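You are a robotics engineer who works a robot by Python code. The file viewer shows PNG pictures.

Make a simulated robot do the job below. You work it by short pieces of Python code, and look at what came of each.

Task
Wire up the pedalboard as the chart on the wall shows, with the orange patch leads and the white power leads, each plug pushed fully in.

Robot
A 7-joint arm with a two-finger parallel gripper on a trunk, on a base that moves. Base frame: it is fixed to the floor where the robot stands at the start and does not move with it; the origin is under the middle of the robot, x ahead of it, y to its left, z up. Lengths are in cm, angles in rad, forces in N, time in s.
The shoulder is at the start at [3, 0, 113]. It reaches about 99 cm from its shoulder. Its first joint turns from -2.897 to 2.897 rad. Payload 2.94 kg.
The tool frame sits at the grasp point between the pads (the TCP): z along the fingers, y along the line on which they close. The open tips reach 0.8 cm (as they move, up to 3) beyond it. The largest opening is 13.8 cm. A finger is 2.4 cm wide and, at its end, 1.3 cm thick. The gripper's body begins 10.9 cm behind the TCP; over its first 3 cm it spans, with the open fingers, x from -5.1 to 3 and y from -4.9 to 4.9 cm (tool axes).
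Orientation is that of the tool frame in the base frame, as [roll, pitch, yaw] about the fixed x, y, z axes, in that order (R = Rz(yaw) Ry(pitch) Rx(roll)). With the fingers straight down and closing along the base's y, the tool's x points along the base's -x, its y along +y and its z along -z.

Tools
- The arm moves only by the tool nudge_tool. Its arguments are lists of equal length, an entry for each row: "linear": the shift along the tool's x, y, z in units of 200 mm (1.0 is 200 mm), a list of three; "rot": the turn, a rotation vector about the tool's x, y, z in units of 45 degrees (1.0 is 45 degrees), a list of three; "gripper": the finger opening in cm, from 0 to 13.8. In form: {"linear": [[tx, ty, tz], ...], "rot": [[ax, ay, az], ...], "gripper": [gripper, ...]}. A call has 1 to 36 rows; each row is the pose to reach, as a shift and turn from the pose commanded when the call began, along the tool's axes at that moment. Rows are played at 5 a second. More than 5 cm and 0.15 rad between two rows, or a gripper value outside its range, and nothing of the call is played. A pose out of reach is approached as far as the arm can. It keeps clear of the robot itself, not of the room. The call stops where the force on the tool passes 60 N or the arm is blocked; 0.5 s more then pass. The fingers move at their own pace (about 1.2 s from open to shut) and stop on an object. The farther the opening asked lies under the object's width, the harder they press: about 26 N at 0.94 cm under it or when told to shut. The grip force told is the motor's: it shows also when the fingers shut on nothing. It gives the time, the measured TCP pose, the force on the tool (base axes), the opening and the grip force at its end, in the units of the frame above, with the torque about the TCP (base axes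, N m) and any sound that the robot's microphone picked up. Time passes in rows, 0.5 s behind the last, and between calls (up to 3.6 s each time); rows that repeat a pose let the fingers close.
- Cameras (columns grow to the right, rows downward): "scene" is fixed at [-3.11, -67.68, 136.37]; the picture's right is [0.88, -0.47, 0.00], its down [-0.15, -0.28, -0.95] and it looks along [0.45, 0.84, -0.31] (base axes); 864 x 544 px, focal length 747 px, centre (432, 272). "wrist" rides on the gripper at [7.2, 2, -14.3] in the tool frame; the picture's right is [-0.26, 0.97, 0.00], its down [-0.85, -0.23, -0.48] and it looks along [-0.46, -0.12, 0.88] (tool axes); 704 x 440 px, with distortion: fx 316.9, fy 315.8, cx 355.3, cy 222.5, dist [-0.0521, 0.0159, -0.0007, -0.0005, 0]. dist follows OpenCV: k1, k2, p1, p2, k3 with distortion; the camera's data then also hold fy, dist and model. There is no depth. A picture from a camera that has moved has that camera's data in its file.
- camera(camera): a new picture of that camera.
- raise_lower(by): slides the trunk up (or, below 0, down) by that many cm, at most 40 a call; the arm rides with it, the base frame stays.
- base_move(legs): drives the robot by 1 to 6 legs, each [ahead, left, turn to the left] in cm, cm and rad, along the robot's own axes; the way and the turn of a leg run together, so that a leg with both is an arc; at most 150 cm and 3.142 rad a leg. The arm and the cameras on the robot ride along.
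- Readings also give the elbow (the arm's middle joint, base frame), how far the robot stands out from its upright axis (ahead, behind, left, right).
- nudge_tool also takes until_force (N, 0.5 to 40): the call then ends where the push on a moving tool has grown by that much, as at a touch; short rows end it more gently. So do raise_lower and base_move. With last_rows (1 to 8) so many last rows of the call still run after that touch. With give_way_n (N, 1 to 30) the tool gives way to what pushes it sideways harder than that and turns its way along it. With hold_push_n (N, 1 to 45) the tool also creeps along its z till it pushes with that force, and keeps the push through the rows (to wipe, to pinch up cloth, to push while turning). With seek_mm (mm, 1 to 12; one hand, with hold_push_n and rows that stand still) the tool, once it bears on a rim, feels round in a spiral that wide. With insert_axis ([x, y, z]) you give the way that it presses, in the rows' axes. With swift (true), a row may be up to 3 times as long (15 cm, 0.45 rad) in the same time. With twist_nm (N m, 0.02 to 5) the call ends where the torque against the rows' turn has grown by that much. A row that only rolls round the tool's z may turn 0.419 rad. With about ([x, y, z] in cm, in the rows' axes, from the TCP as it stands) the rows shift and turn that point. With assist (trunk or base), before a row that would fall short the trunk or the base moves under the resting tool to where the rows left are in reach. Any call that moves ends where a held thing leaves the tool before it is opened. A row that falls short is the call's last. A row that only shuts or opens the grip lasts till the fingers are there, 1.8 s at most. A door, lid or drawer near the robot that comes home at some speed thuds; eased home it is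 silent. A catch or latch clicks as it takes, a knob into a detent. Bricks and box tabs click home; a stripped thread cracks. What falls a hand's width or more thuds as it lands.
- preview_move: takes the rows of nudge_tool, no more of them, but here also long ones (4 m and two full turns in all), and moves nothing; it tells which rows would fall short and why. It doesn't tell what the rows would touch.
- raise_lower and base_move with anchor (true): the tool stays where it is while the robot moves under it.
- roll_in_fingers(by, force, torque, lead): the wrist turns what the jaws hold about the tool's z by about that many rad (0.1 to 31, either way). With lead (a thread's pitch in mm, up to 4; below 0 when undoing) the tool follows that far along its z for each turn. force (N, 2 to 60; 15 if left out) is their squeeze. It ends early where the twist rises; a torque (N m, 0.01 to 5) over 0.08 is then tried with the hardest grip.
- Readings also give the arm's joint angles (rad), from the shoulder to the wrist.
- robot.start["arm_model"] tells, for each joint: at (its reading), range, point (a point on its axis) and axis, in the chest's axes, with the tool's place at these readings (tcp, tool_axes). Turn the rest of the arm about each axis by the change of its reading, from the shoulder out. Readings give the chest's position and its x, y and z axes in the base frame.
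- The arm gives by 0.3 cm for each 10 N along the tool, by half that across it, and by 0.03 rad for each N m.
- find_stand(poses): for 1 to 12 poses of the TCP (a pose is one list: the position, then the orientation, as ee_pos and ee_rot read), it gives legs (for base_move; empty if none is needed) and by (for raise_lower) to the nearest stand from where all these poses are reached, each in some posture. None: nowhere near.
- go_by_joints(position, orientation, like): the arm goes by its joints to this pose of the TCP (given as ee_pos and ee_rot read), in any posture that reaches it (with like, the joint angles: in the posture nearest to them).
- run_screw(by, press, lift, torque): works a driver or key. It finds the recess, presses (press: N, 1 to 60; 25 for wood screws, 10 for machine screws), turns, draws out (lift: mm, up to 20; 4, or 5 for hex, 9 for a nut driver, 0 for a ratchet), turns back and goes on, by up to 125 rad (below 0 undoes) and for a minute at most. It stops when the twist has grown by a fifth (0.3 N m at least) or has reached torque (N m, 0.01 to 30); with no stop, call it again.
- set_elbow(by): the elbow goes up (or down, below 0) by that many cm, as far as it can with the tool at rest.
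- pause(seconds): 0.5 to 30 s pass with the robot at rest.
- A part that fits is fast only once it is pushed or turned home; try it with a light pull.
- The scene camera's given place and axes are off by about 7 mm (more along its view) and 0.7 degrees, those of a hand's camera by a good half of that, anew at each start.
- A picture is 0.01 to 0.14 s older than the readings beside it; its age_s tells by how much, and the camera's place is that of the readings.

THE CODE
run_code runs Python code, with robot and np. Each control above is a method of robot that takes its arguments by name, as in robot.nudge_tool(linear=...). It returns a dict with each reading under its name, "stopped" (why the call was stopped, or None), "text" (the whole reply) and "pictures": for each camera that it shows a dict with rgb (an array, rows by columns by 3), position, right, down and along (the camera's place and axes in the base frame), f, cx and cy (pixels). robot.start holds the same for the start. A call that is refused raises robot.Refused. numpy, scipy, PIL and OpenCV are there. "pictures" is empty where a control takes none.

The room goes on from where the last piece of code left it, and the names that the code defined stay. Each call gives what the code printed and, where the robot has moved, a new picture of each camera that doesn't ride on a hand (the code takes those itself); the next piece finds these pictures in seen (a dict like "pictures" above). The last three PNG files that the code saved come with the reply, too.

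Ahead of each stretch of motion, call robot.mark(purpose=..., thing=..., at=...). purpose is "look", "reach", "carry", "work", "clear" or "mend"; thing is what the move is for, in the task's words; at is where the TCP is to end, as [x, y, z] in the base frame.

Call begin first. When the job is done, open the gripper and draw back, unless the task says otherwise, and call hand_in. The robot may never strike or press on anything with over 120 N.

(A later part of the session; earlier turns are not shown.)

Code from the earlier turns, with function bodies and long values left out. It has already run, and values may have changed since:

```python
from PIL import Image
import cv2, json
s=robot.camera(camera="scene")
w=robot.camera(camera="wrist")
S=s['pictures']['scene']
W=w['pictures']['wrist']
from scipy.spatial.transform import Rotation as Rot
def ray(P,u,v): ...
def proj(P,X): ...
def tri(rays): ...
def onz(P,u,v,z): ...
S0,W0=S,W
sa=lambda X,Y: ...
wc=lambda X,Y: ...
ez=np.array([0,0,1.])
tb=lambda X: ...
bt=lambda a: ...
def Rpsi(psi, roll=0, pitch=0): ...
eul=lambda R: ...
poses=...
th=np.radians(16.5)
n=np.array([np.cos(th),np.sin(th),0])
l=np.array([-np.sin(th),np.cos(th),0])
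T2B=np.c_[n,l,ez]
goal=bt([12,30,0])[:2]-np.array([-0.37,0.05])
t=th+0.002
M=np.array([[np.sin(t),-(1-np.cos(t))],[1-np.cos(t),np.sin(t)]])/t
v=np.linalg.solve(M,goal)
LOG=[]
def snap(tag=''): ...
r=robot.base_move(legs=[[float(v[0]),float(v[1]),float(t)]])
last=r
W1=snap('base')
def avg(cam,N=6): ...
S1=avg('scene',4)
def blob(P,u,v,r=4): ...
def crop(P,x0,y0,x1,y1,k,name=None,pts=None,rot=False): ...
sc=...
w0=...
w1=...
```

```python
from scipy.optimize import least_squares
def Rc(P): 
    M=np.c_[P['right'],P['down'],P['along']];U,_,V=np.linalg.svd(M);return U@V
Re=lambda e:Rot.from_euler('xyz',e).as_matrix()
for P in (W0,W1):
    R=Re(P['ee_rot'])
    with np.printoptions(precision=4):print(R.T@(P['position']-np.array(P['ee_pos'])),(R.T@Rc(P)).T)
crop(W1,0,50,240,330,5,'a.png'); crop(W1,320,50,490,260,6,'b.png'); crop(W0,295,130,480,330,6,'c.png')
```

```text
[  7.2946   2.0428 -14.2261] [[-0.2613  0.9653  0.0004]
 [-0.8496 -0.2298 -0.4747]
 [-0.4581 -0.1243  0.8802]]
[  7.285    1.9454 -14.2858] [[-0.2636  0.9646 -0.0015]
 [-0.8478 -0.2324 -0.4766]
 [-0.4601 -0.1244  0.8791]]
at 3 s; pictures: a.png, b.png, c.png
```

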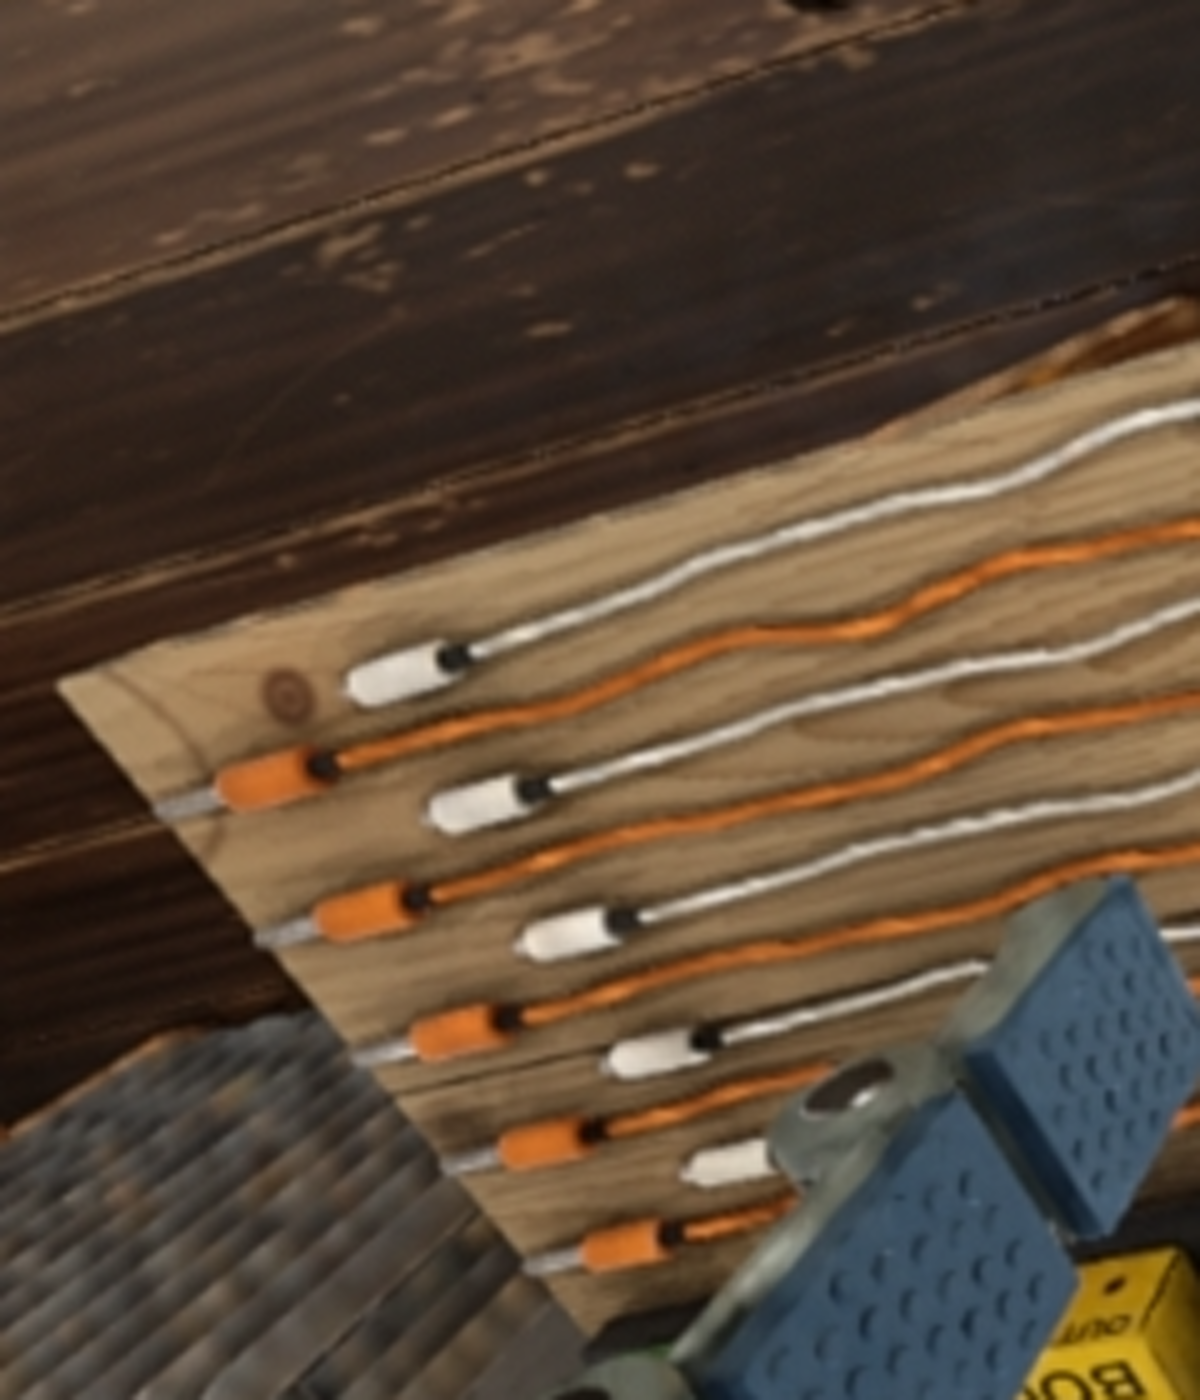

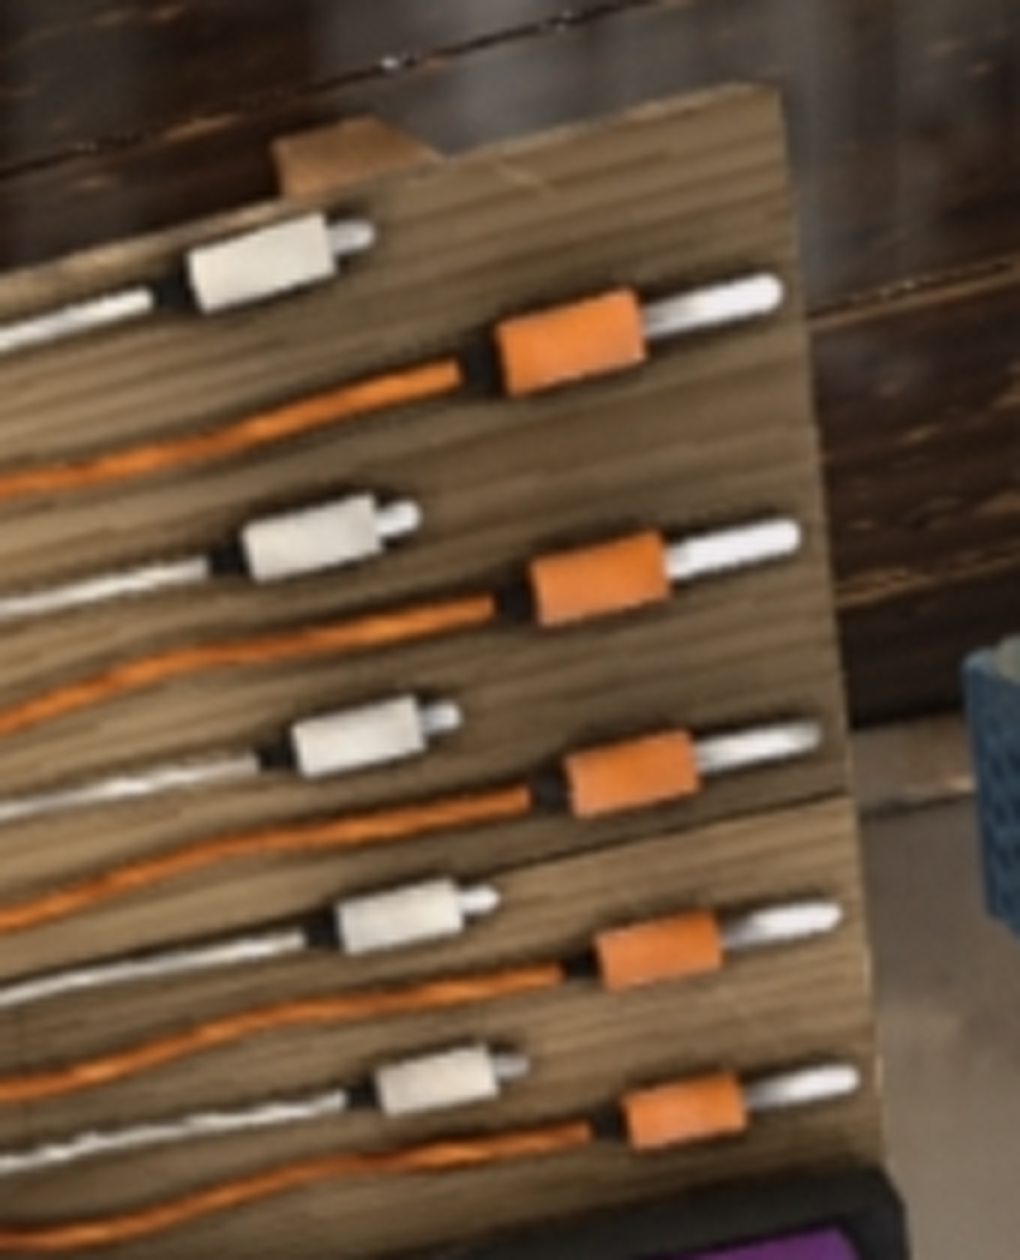

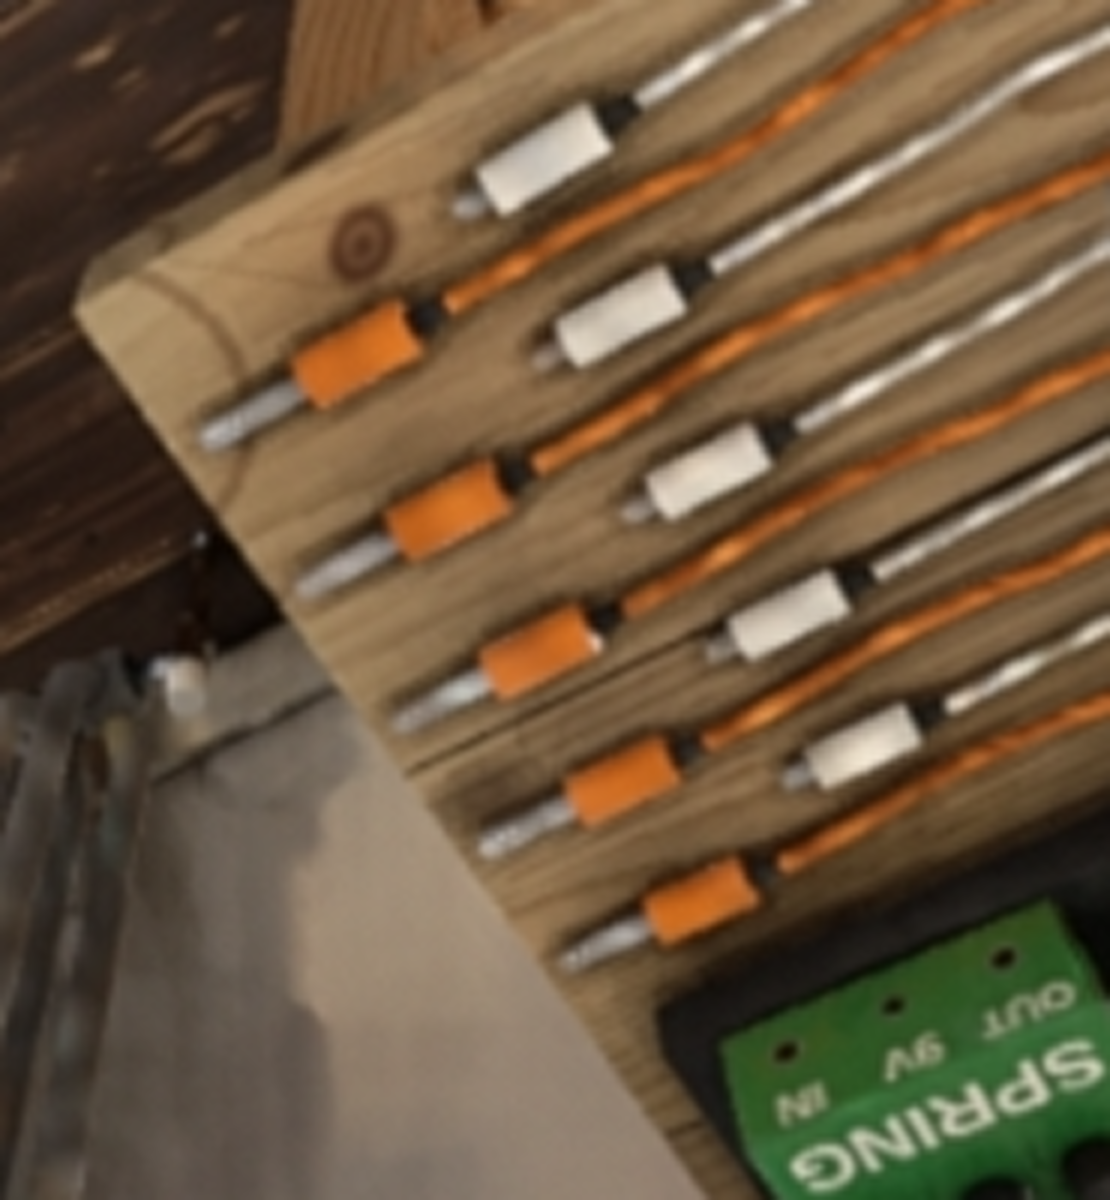

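```python
cc=lambda x0,y0,k:(lambda X,Y:(x0+(X+.5)/k-.5,y0+(Y+.5)/k-.5))
A=cc(0,50,5);B=cc(320,50,6);C=cc(295,130,6)
W1['obs'].update({'knot':A(289,696),'cornR':A(56,685),'weR':A(400,676),'wdR':A(481,806),'wcR':A(572,936),'wbR':A(659,1056),
 'oeR':A(270,780),'odR':A(365,913),'ocR':A(459,1033),'obR':A(546,1144),'oaR':A(626,1246),
 'weL':B(261,262),'wdL':B(312,538),'wcL':B(359,736),'wbL':B(400,915),'waL':B(438,1079),
 'oeL':B(570,341),'odL':B(599,578),'ocL':B(632,773),'obL':B(659,949),'oaL':B(685,1110),'cornL':B(778,90)})
W0['obs'].update({'knot':C(362,243),'cornR':C(75,315),'weR':C(543,159),'wdR':C(620,316),'wcR':C(709,471),'wbR':C(789,614),'waR':C(862,746),
 'oeR':C(357,354),'odR':C(448,510),'ocR':C(539,651),'obR':C(622,781),'oaR':C(700,902)})
S1['obs'].update({k:sa(*p) for k,p in {'knot':(877,836),'cornR':(968,928),'cornL':(52,425),'weR':(795,778),'wdR':(878,741),'wcR':(964,700),'wbR':(1043,661),'waR':(1118,624),
 'oeR':(938,812),'odR':(1028,771),'ocR':(1108,728),'obR':(1186,689),'oaR':(1262,652),'weL':(170,466),'wdL':(278,432),'wcL':(360,406),'wbL':(436,381),'waL':(510,357),'oeL':(165,410),'odL':(255,384),'ocL':(332,360),'obL':(408,337),'oaL':(480,315)}.items()})
def corr(P,d,e=None):
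    # d: mount correction in camera frame; e: per-view pose noise
    R=Rc(P);p=np.array(P['position'],float)
    if e is not None: d=np.asarray(d)+e
    p=p+R@d[:3];R=R@Rot.from_rotvec(d[3:]).as_matrix()
    Q=dict(P);Q['position']=p;Q['right'],Q['down'],Q['along']=R.T;return Q
JK=list(sc.keys())
def BA(views,verbose=True):
    keys=sorted({k for P in views+[S1] for k in P['obs'] if sum(k in Q['obs'] for Q in views+[S1])>=2})
    X0=np.array([tri([ray(P,*P['obs'][k]) for P in views+[S1] if k in P['obs']])[0] for k in keys])
    nv=len(views)
    def f(x):
        dw,ds=x[:6],x[6:12];E=x[12:12+6*nv].reshape(nv,6);X=x[12+6*nv:].reshape(-1,3)
        r=[dw/np.r_[[.25]*3,[.005]*3],ds/np.r_[.5,.5,1.2,[.009]*3],(E/np.r_[[.04]*3,[.0012]*3]).ravel()]
        for P,Q in [(P,corr(P,dw,E[i])) for i,P in enumerate(views)]+[(S1,corr(S1,ds))]:
            ks=[k for k in P['obs'] if k in keys]
            if not ks: continue
            sg=np.array([0.2 if k in JK else 0.45 for k in ks])[:,None]
            r.append(((proj(Q,X[[keys.index(k) for k in ks]])-np.array([P['obs'][k] for k in ks]))/sg).ravel())
        return np.concatenate(r)
    o=least_squares(f,np.r_[np.zeros(12+6*nv),X0.ravel()],loss='soft_l1',f_scale=2,x_scale='jac')
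    cov=np.linalg.inv(o.jac.T@o.jac);sd=np.sqrt(np.diag(cov))
    with np.printoptions(precision=4):print('dw',o.x[:6],'sd',sd[:6],'\nds',o.x[6:12],'rms',np.sqrt(np.mean(o.fun**2)))
    X=dict(zip(keys,o.x[12+6*nv:].reshape(-1,3)))
    if verbose:
        for k in keys:print(k,tb(X[k]),sd[12+6*nv:].reshape(-1,3)[keys.index(k)])
    return o.x[:6],o.x[6:12],X,o.x[12:12+6*nv].reshape(nv,6)
DW,DS,PT,E=BA([W0,W1])
```

```text
dw [ 0.0476 -0.1131 -0.082   0.0004 -0.0006  0.0037] sd [0.2332 0.2424 0.2403 0.0039 0.0019 0.0023] 
ds [ 0.5692  0.0734  0.1027 -0.0007  0.0073  0.0051] rms 0.42365284230598943
amp [83.21 18.52 89.25] [0.39 0.31 0.31]
bo9 [70.99 18.53 82.21] [0.37 0.3  0.3 ]
boI [70.93 15.46 82.2 ] [0.37 0.3  0.3 ]
boO [71.07 21.65 82.18] [0.37 0.29 0.29]
cornL [46.24 62.43 77.61] [0.31 0.28 0.32]
cornR [44.92 -1.75 78.  ] [0.33 0.28 0.28]
ec9 [71.26 30.7  82.19] [0.36 0.29 0.29]
ecI [71.23 27.62 82.16] [0.36 0.29 0.29]
ecO [71.31 33.77 82.2 ] [0.36 0.29 0.29]
fu9 [71.51 42.83 82.2 ] [0.36 0.3  0.29]
fuI [71.46 39.75 82.18] [0.36 0.29 0.29]
fuO [71.6  45.9  82.21] [0.36 0.3  0.3 ]
knot [47.03  4.89 77.99] [0.33 0.27 0.28]
oaL [68.79 56.73 78.81] [0.37 0.31 0.33]
oaR [67.61  2.93 78.81] [0.38 0.3  0.3 ]
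obL [64.1  56.8  78.84] [0.36 0.3  0.32]
obR [62.9   3.05 78.84] [0.37 0.3  0.29]
ocL [59.44 56.92 78.87] [0.34 0.29 0.32]
ocR [58.23  3.16 78.88] [0.36 0.29 0.29]
odL [54.77 56.98 78.88] [0.33 0.29 0.31]
odR [53.6   3.2  78.85] [0.34 0.28 0.28]
oeL [49.71 57.28 78.89] [0.32 0.28 0.31]
oeR [48.96  3.5  78.86] [0.33 0.28 0.28]
ph9 [71.78 54.96 82.18] [0.37 0.31 0.31]
phI [71.73 51.88 82.21] [0.36 0.3  0.3 ]
phO [71.84 58.03 82.23] [0.37 0.31 0.31]
sp9 [70.72  6.42 82.22] [0.38 0.3  0.3 ]
spI [70.67  3.34 82.22] [0.38 0.3  0.3 ]
spO [70.8   9.5  82.21] [0.38 0.3  0.3 ]
v1 [83.73 42.37 89.27] [0.39 0.31 0.31]
v2 [83.62 37.6  89.27] [0.39 0.31 0.31]
v3 [83.52 32.83 89.27] [0.38 0.31 0.31]
v4 [83.43 28.06 89.26] [0.38 0.31 0.31]
v5 [83.32 23.27 89.26] [0.39 0.31 0.31]
waL [66.25 50.9  78.77] [0.36 0.3  0.31]
waR [65.36  8.84 78.75] [0.38 0.3  0.31]
wbL [61.58 50.98 78.78] [0.35 0.29 0.31]
wbR [60.79  8.95 78.7 ] [0.36 0.29 0.29]
wcL [56.96 51.08 78.76] [0.33 0.28 0.3 ]
wcR [56.11  9.01 78.71] [0.35 0.28 0.28]
wdL [52.27 51.16 78.8 ] [0.32 0.27 0.3 ]
wdR [51.43  9.1  78.71] [0.33 0.27 0.28]
weL [46.53 51.54 78.7 ] [0.31 0.27 0.3 ]
weR [47.25  9.41 78.66] [0.32 0.27 0.28]
at 3 s; pictures: none, as the robot has not moved
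```

```python
J=np.array([PT[k] for k in JK[:15]]);d=np.linalg.svd(J-J.mean(0))[2][0];d*=np.sign(d[1]);th=np.arctan2(d[1],d[0])-np.pi/2;print(np.degrees(th),d[2])
n=np.array([np.cos(th),np.sin(th),0]); l=np.array([-np.sin(th),np.cos(th),0]); T2B=np.c_[n,l,ez]
for k in ['phO','spI','v1','amp','oaL','oaR','waL','waR','weL','weR','cornL','cornR']:print(k,tb(PT[k]))
Q1=corr(W1,DW,E[1]);Q0=corr(W0,DW,E[0]);QS=corr(S1,DS)
for nm,ps in {'o':[(497,325),(510,397),(632,287),(645,357),(783,291),(460,373),(690,295),(697,330)],'w':[(188,255),(202,313),(322,212),(336,270),(375,233),(153,297)]}.items():
    print(nm,np.array([tb(onz(Q1,*B(*p),78.8)) for p in ps]))
D=cc(200,200,5)
print('board bottom',[tb(onz(Q1,*D(*p),78.0)) for p in [(1310,218),(1000,290),(700,355)]],[tb(onz(Q0,*C(*p),78.0)) for p in [(690,992),(1100,808)]])
for z in(80,80.3): print('pedal bottom',z,[tb(onz(Q1,*D(*p),z)) for p in [(1298,272),(988,337),(905,353),(610,412)]])
for z in(84.5,85): print('pedal top',z,[tb(onz(Q1,*D(*p),z)) for p in [(1340,360),(594,490),(1370,628),(1063,688)]])
g=(np.clip(W1['rgb']/255.,0,1)**0.5*255).astype(np.uint8);crop({'rgb':g},380,215,490,300,10,'a.png')
g=(np.clip(S1['rgb']/255.,0,1)**0.6*255).astype(np.uint8);crop({'rgb':g},490,310,630,410,9,'b.png')
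crop(W1,470,140,680,370,5,'c.png')
```

```text
15.257378080288008 -0.00012393799602104265
phO [70.57 59.58 82.23]
spI [70.58  4.88 82.22]
v1 [82.79 44.17 89.27]
amp [82.79 20.32 89.25]
oaL [67.54 58.21 78.81]
oaR [67.53  4.39 78.81]
waL [65.13 52.33 78.77]
waR [65.15 10.26 78.75]
weL [45.4  52.53 78.7 ]
weR [47.03 10.43 78.66]
cornL [44.88 63.42 77.61]
cornR [44.95 -0.77 78.  ]
o [[47.79 56.95 78.8 ]
 [49.28 56.95 78.8 ]
 [47.72 59.77 78.8 ]
 [49.15 59.82 78.8 ]
 [48.53 62.78 78.8 ]
 [48.55 56.02 78.8 ]
 [48.15 60.91 78.8 ]
 [48.88 60.95 78.8 ]]
w [[44.94 51.11 78.8 ]
 [46.09 51.11 78.8 ]
 [44.8  53.93 78.8 ]
 [45.95 53.96 78.8 ]
 [45.45 54.88 78.8 ]
 [45.55 50.21 78.8 ]]
board bottom [array([70.71, 62.4 , 78.  ]), array([70.99, 52.43, 78.  ]), array([71.13, 42.4 , 78.  ])] [array([71.07,  2.53, 78.  ]), array([70.96, 15.02, 78.  ])]
pedal bottom 80 [array([71.18, 61.41, 80.  ]), array([71.23, 51.76, 80.  ]), array([71.2 , 49.12, 80.  ]), array([71.19, 39.48, 80.  ])]
pedal bottom 80.3 [array([70.95, 61.34, 80.3 ]), array([71.  , 51.76, 80.3 ]), array([70.97, 49.15, 80.3 ]), array([70.96, 39.58, 80.3 ])]
pedal top 84.5 [array([71.09, 61.31, 84.5 ]), array([70.47, 39.64, 84.5 ]), array([82.  , 61.47, 84.5 ]), array([82.18, 51.68, 84.5 ])]
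pedal top 85 [array([70.66, 61.19, 85.  ]), array([70.06, 39.82, 85.  ]), array([81.42, 61.35, 85.  ]), array([81.6 , 51.69, 85.  ])]
at 3 s; pictures: a.png, b.png, c.png
```

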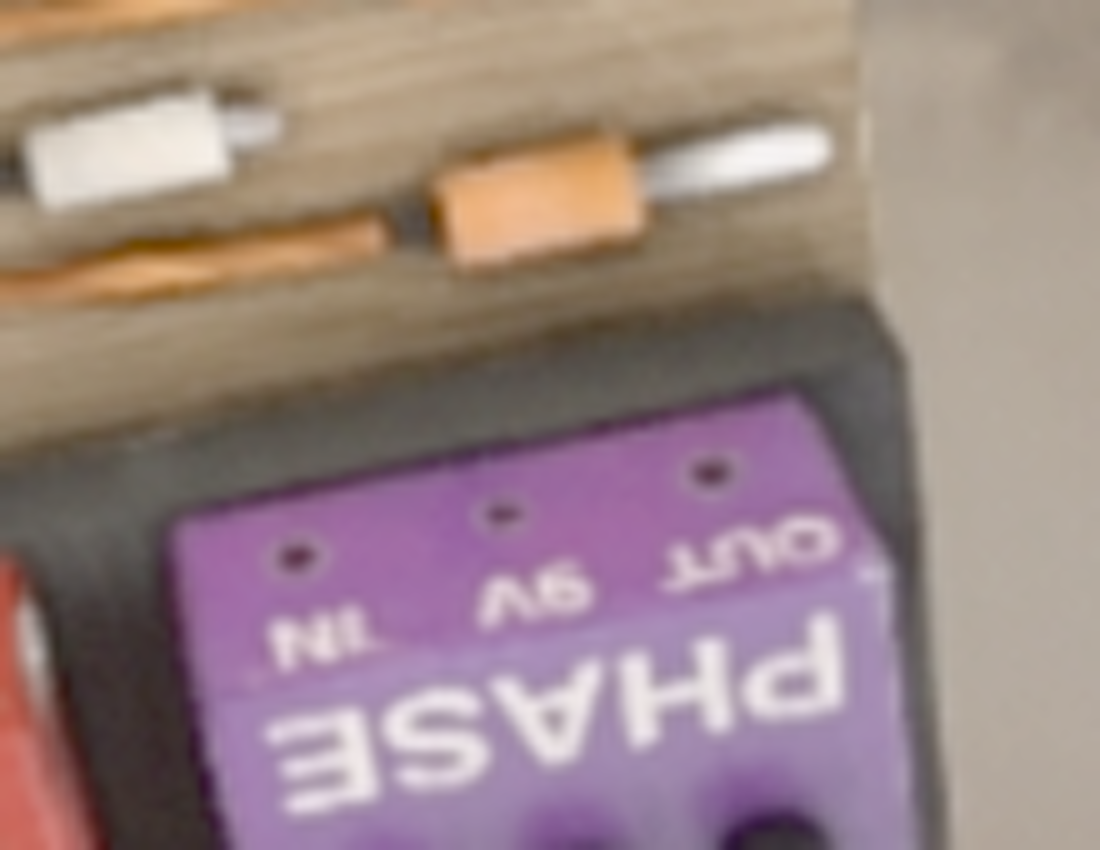

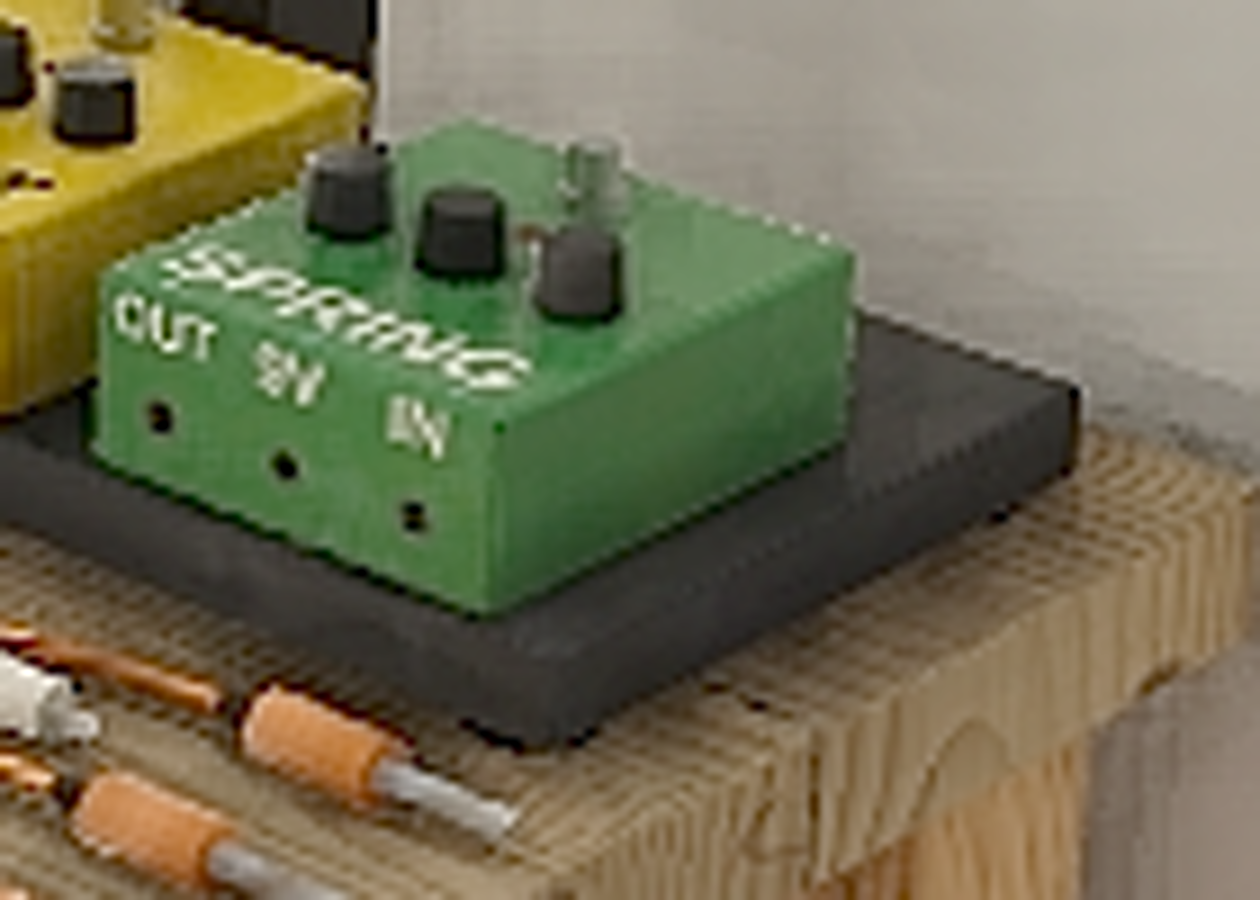

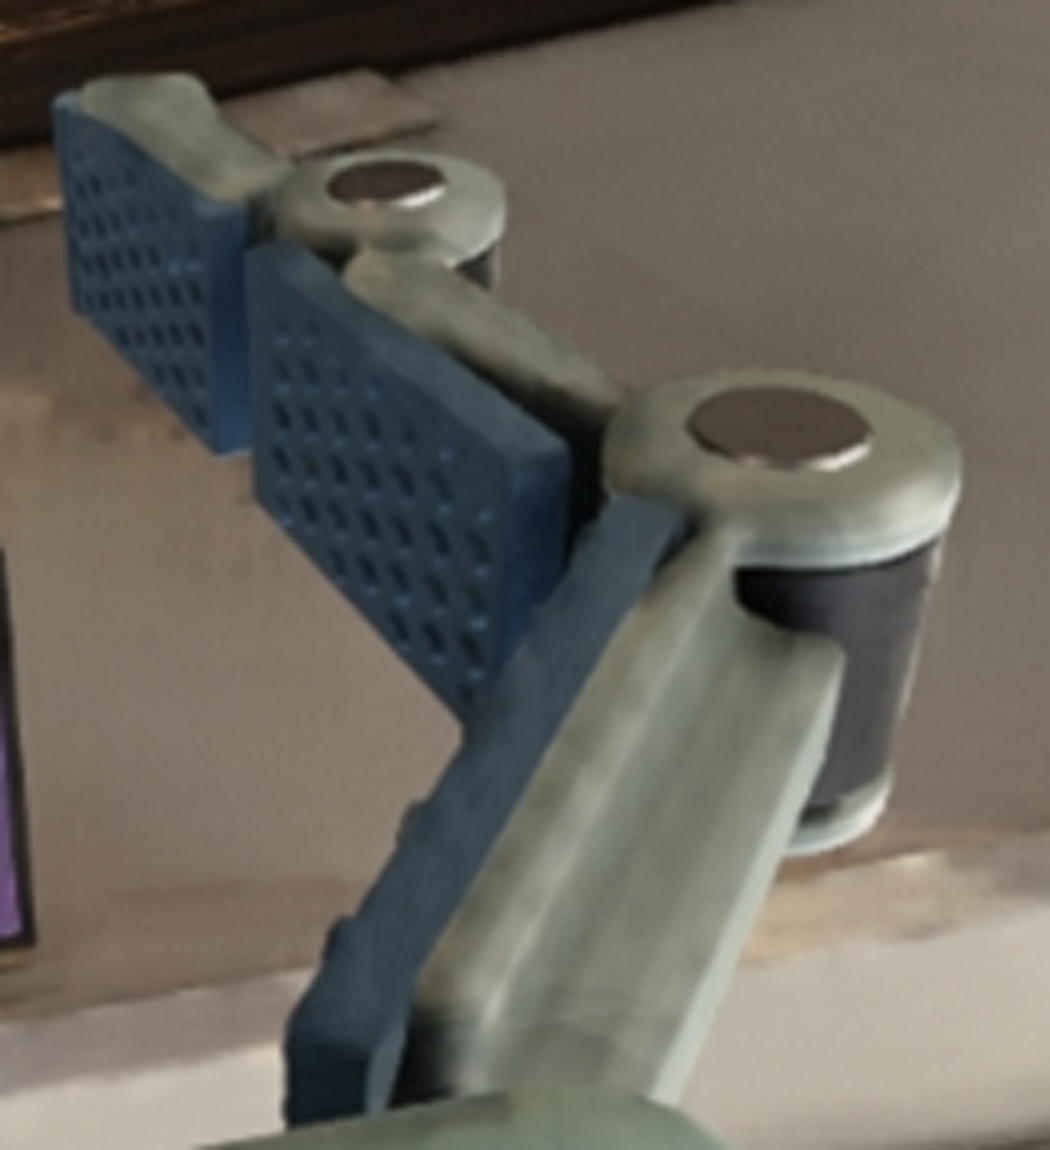

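```python
# nominal mount (mean of readings)
MP=np.mean([Re(P['ee_rot']).T@(P['position']-np.array(P['ee_pos'])) for P in (W0,W1)],0)
MR=Rot.from_matrix([Re(P['ee_rot']).T@Rc(P) for P in (W0,W1)]).mean().as_matrix()
def toolcam(d=None):
    P={k:W0[k] for k in('f','fy','cx','cy','dist')};P['position']=MP.copy();P['right'],P['down'],P['along']=MR.T
    return corr(P,DW if d is None else d)
def onpl(P,uv,ax,val):
    o,d=ray(P,*uv);return o+d*(val-o[ax])/d[ax]
TC=toolcam(np.zeros(6));F=cc(470,140,5)
for nm,p in {'tip near':(53,103),'tip far':(73,310),'pad1 top near':(200,215),'pad1 top far':(217,457),'pad2 low near':(248,262),'pad2 top near':(515,465),'pad2 top far':(465,725)}.items():print(nm,onpl(TC,F(*p),1,6.9))
for nm,p in {'tipback':(205,80),'k1':(385,184),'k1out':(505,200),'k2':(780,427),'k2out':(962,460)}.items():print(nm,onpl(TC,F(*p),0,1.2),onpl(TC,F(*p),0,1.5))
crop(W1,80,210,260,430,6,'c.png')
```

```text
tip near [0.96 6.9  1.37]
tip far [-1.43  6.9   1.31]
pad1 top near [ 1.11  6.9  -2.16]
pad1 top far [-1.19  6.9  -2.31]
pad2 low near [ 1.06  6.9  -3.03]
pad2 top near [ 1.25  6.9  -6.49]
pad2 top far [-1.03  6.9  -6.17]
tipback [1.2  8.05 0.41] [ 1.5   7.75 -0.31]
k1 [ 1.2   8.2  -2.56] [ 1.5   7.89 -3.14]
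k1out [ 1.2   8.72 -3.27] [ 1.5   8.39 -3.81]
k2 [ 1.2   8.31 -6.62] [ 1.5  8.  -7. ]
k2out [ 1.2   8.82 -7.23] [ 1.5   8.48 -7.58]
at 3 s; pictures: c.png
```

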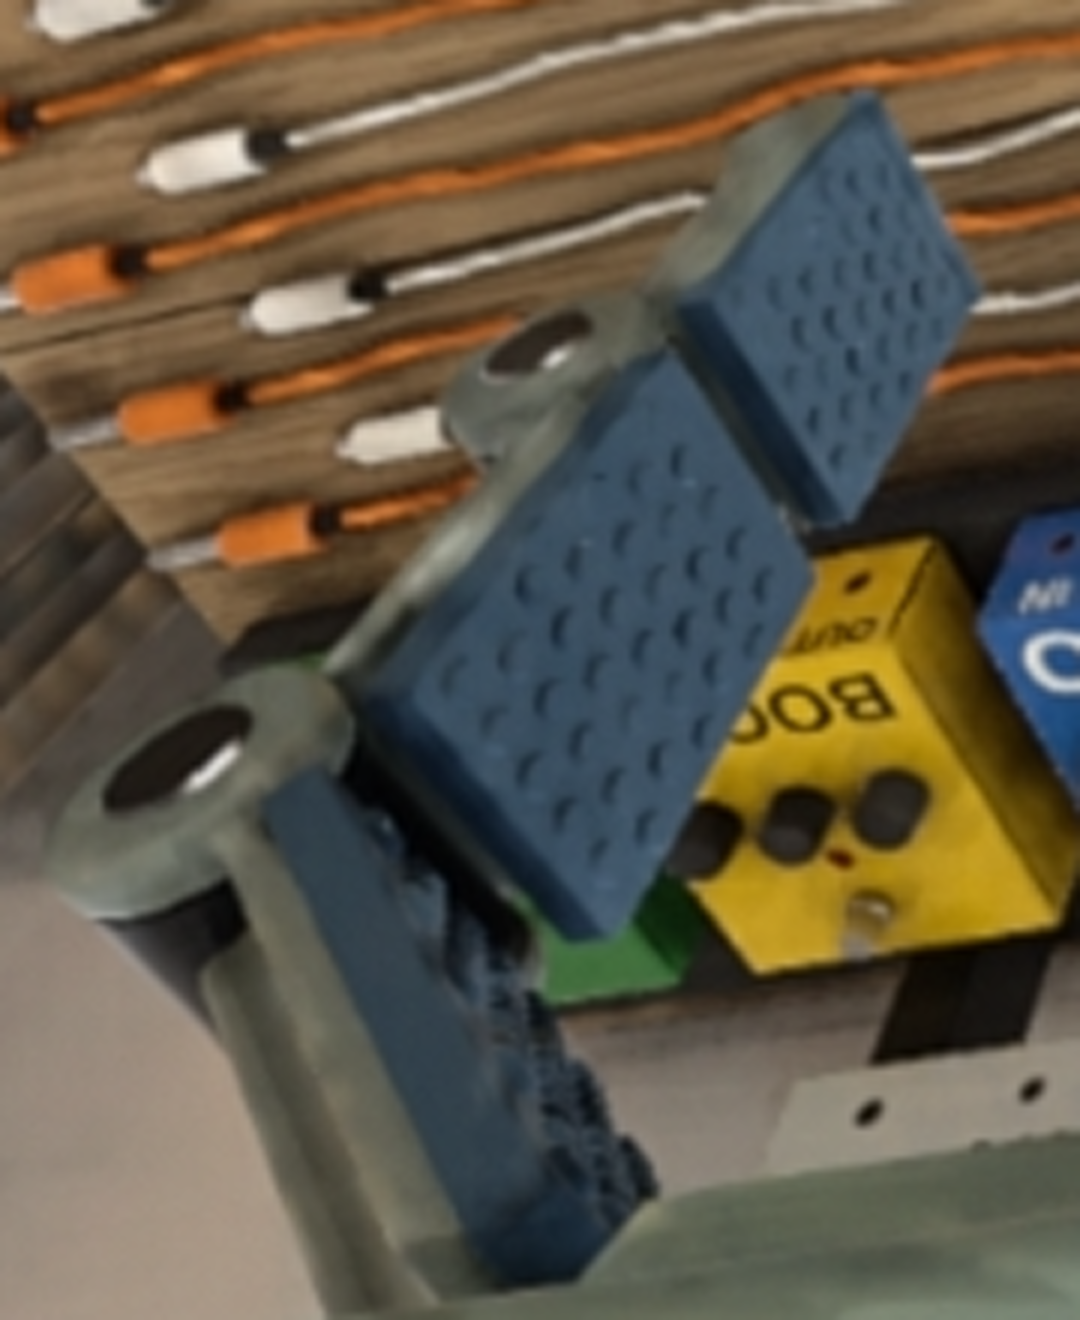

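```python
from scipy.interpolate import CubicSpline, PchipInterpolator
G=cc(80,210,6)
for nm,p in {'tip near':(868,92),'tip far':(980,293),'pad1 top near':(688,310),'pad1 top far':(848,520)}.items():print(nm,onpl(TC,G(*p),1,-6.9))
class St: pass
st=St(); st.p=np.array(last['ee_pos']); st.R=Re(last['ee_rot']); st.g=13.8; st.r=last
def RT(deg,roll=0,pitch=0): return Rpsi(th+np.radians(deg),np.radians(roll),np.radians(pitch))
def yawof(R): 
    x=tb(-R[:,0]);return np.degrees(np.arctan2(x[1],x[0]))
def rows(ps,Rs,gs):
    return dict(linear=[[float(x) for x in st.R.T@(p-st.p)/20] for p in ps],
                rot=[[float(x) for x in Rot.from_matrix(st.R.T@R).as_rotvec()/(np.pi/4)] for R in Rs],gripper=[float(g) for g in gs])
def rep(r):
    R=Re(r['ee_rot']);tilt=tb(R[:,2])
    print('t',r['time_s'],'tcp',tb(r['ee_pos']),'yaw %.1f'%yawof(R),'lean',np.degrees(tilt[:2]),'err',tb(np.array(r['ee_pos'])-st.p),'F',tb(r['ft_force']),'M',tb(r['moment']),'w',r['grip_width'],r['grasp_force'],'STOP' if r['stopped'] else '',r['stopped'] or '')
    ex=[x for x in r['text'].split('\n') if x.split(':')[0] not in('time_s','ee_pos','ee_rot','ft_force','moment','grip_width','grasp_force','joint angles','elbow','trunk travel left (down, up)','robot x, y, heading','stands out','chest position','chest axes')]
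    if ex:print('  ',ex)
def play(ps,Rs,gs,**kw):
    r=robot.nudge_tool(**rows(ps,Rs,gs),**kw);st.r=r;st.g=gs[-1]
    if r['stopped'] or any(k in kw for k in('hold_push_n','give_way_n')):
        st.p=np.array(r['ee_pos']);st.R=Re(r['ee_rot'])
    else: st.p=np.array(ps[-1]);st.R=Rs[-1]
    rep(r);return r
def path(way,R1=None,g=None,rs=(0,1),gs=(0,1),vmax=3.6,wmax=0.135,N=None,ramp=0.3):
    """way: table-frame via points after the current one; smooth spline, eased timing; turn runs over the share rs of the time"""
    P=np.vstack([tb(st.p)]+[np.asarray(w,float) for w in way])
    s=np.r_[0,np.cumsum(np.maximum(np.linalg.norm(np.diff(P,axis=0),axis=1),1e-6))]
    u=np.linspace(0,s[-1],400);Cv=PchipInterpolator(s,P)(u)
    L=np.r_[0,np.cumsum(np.linalg.norm(np.diff(Cv,axis=0),axis=1))]
    R0=st.R;R1=R0 if R1 is None else R1;g0=st.g;g=g0 if g is None else g
    dy=yawof(R1)-yawof(R0)
    Rz=lambda d:Rot.from_euler('z',d,degrees=True).as_matrix()
    rest=Rot.from_matrix((Rz(dy)@R0).T@R1).as_rotvec()
    def ease(t,a):
        t=np.clip(t,0,1);v=1/(1-a)
        return np.where(t<a,v*t*t/(2*a),np.where(t>1-a,1-v*(1-t)**2/(2*a),v*(t-a/2)))
    ang=np.hypot(np.radians(dy),np.linalg.norm(rest))
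    if N is None:N=int(np.ceil(max(L[-1]/(1-ramp)/vmax,ang/0.85/(rs[1]-rs[0])/wmax,2.2*np.sqrt(L[-1]),2)))
    t=np.arange(1,N+1)/N
    e=ease(t,ramp)*L[-1];ps=bt(np.c_[[np.interp(e,L,Cv[:,i]) for i in range(3)]].T)
    er=ease((t-rs[0])/(rs[1]-rs[0]),0.15)
    Rs=[Rz(dy*k)@R0@Rot.from_rotvec(rest*k).as_matrix() for k in er]
    gg=g0+(g-g0)*np.clip((t-gs[0])/(gs[1]-gs[0]),0,1)
    if abs(g-g0)<2.5: gg=np.where(t>gs[0],g,g0)
    return list(ps),Rs,list(gg)
def mark(purpose,thing,at): robot.mark(purpose=purpose,thing=thing,at=[round(float(x),2) for x in bt(at)])
def snap(tag=''):
    P=robot.camera(camera='wrist')['pictures']['wrist'];P['tag']=tag
    P['ee_pos']=st.r['ee_pos'];P['ee_rot']=st.r['ee_rot'];P['w']=st.r['grip_width'];P['cmd']=(st.p.copy(),st.R.copy());P['obs']={}
    LOG.append(P);return P
tgt=[67.3,57.9,90]
pl=path([tgt],RT(90),2.3,gs=(0,.8));print(len(pl[0]))
print(robot.preview_move(**rows(*pl))['text'])
mark('reach','orange patch lead, left plug',tgt)
play(*pl);print(st.r['joint angles'])
W2=snap('hover oaL');crop(W2,0,0,704,440,2,'c.png');
```

```text
tip near [ 1.29 -6.9   0.49]
tip far [-1.02 -6.9   0.56]
pad1 top near [ 1.41 -6.9  -3.02]
pad1 top far [-0.92 -6.9  -2.74]
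14
every row is in reach
t 6.5 tcp [67.36 57.92 90.18] yaw 89.7 lean [-0.32  0.  ] err [0.06 0.02 0.18] F [-0.29  0.08 -0.2 ] M [-0.03 -0.01  0.03] w 2.24 0.1  
   ["joints allow a turn about the tool's z of: [4.538, -2.443]"]
[-0.173, 0.887, 0.475, 1.349, -0.426, 1.011, -0.82]
at 7 s; pictures: scene, c.png
```

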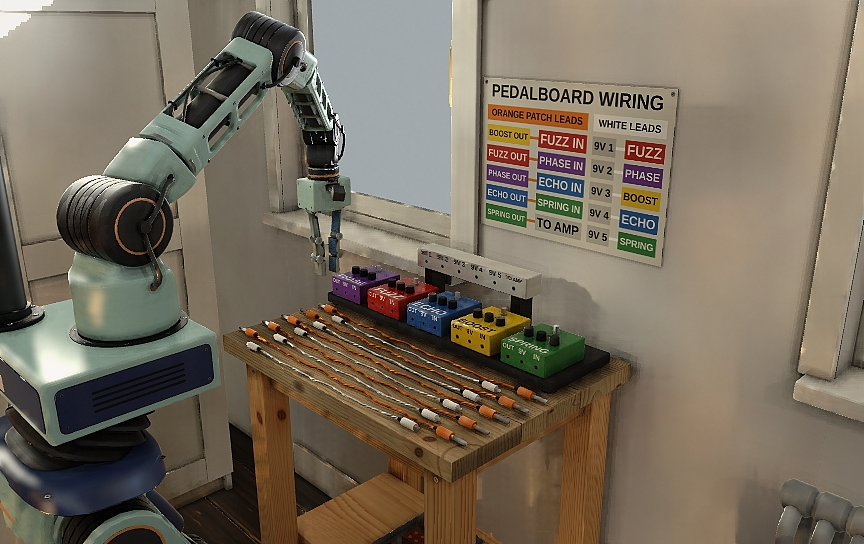

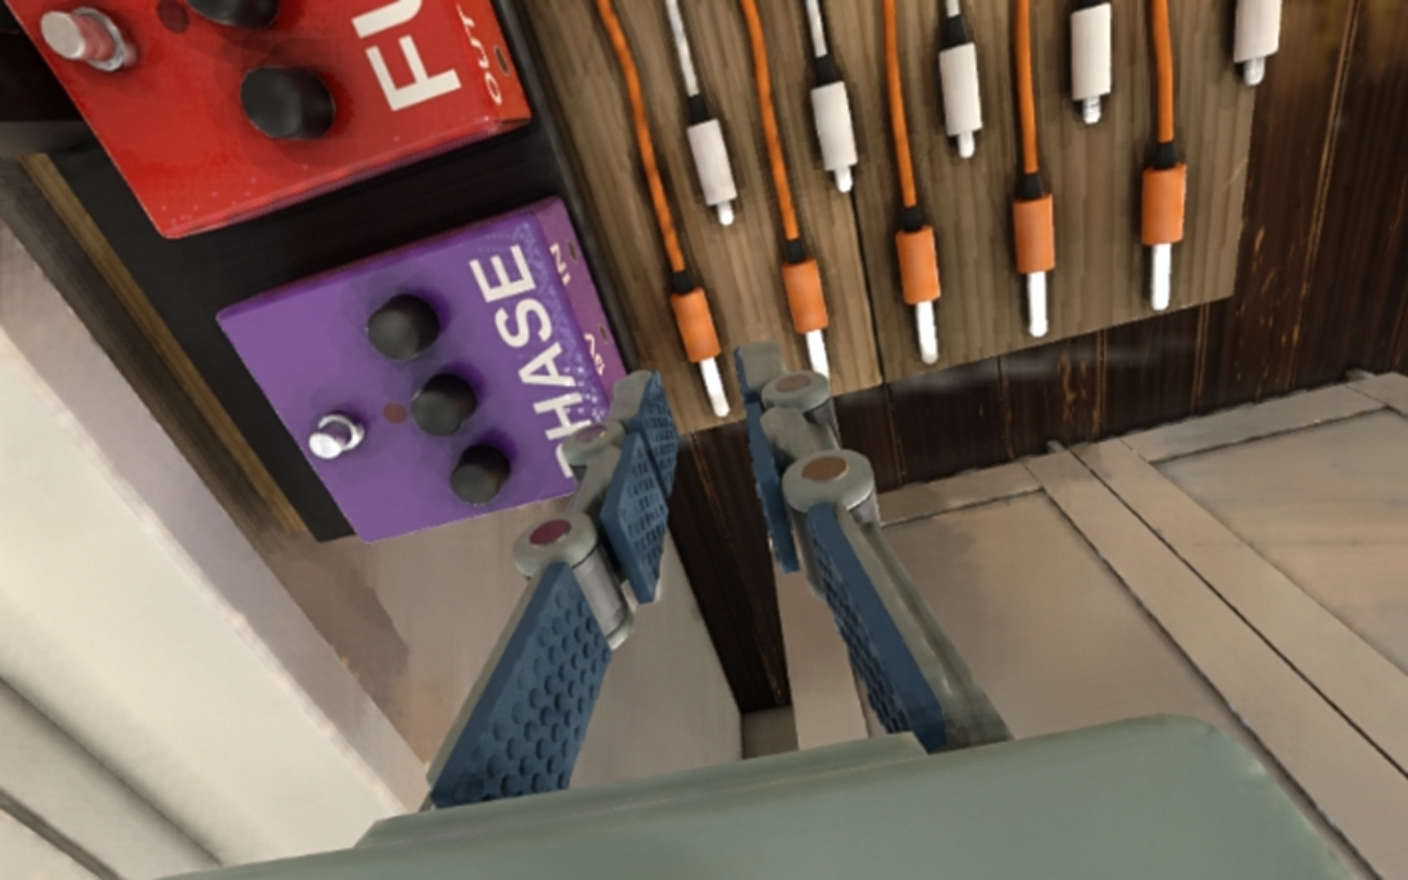

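```python
crop(W2,270,150,450,330,7,'a.png');crop(W2,230,0,650,220,4,'b.png')
S2=avg('scene',3);crop(S2,290,200,380,340,9,'c.png')
R=Re(W2['ee_rot'])
with np.printoptions(precision=4):print(R.T@(W2['position']-np.array(W2['ee_pos'])),(R.T@Rc(W2)).T)
```

```text
noise 1.074847
[  7.2334   2.0996 -14.0485] [[-0.2604  0.9655  0.0005]
 [-0.849  -0.2287 -0.4763]
 [-0.4597 -0.1244  0.8793]]
at 7 s; pictures: a.png, b.png, c.png
```

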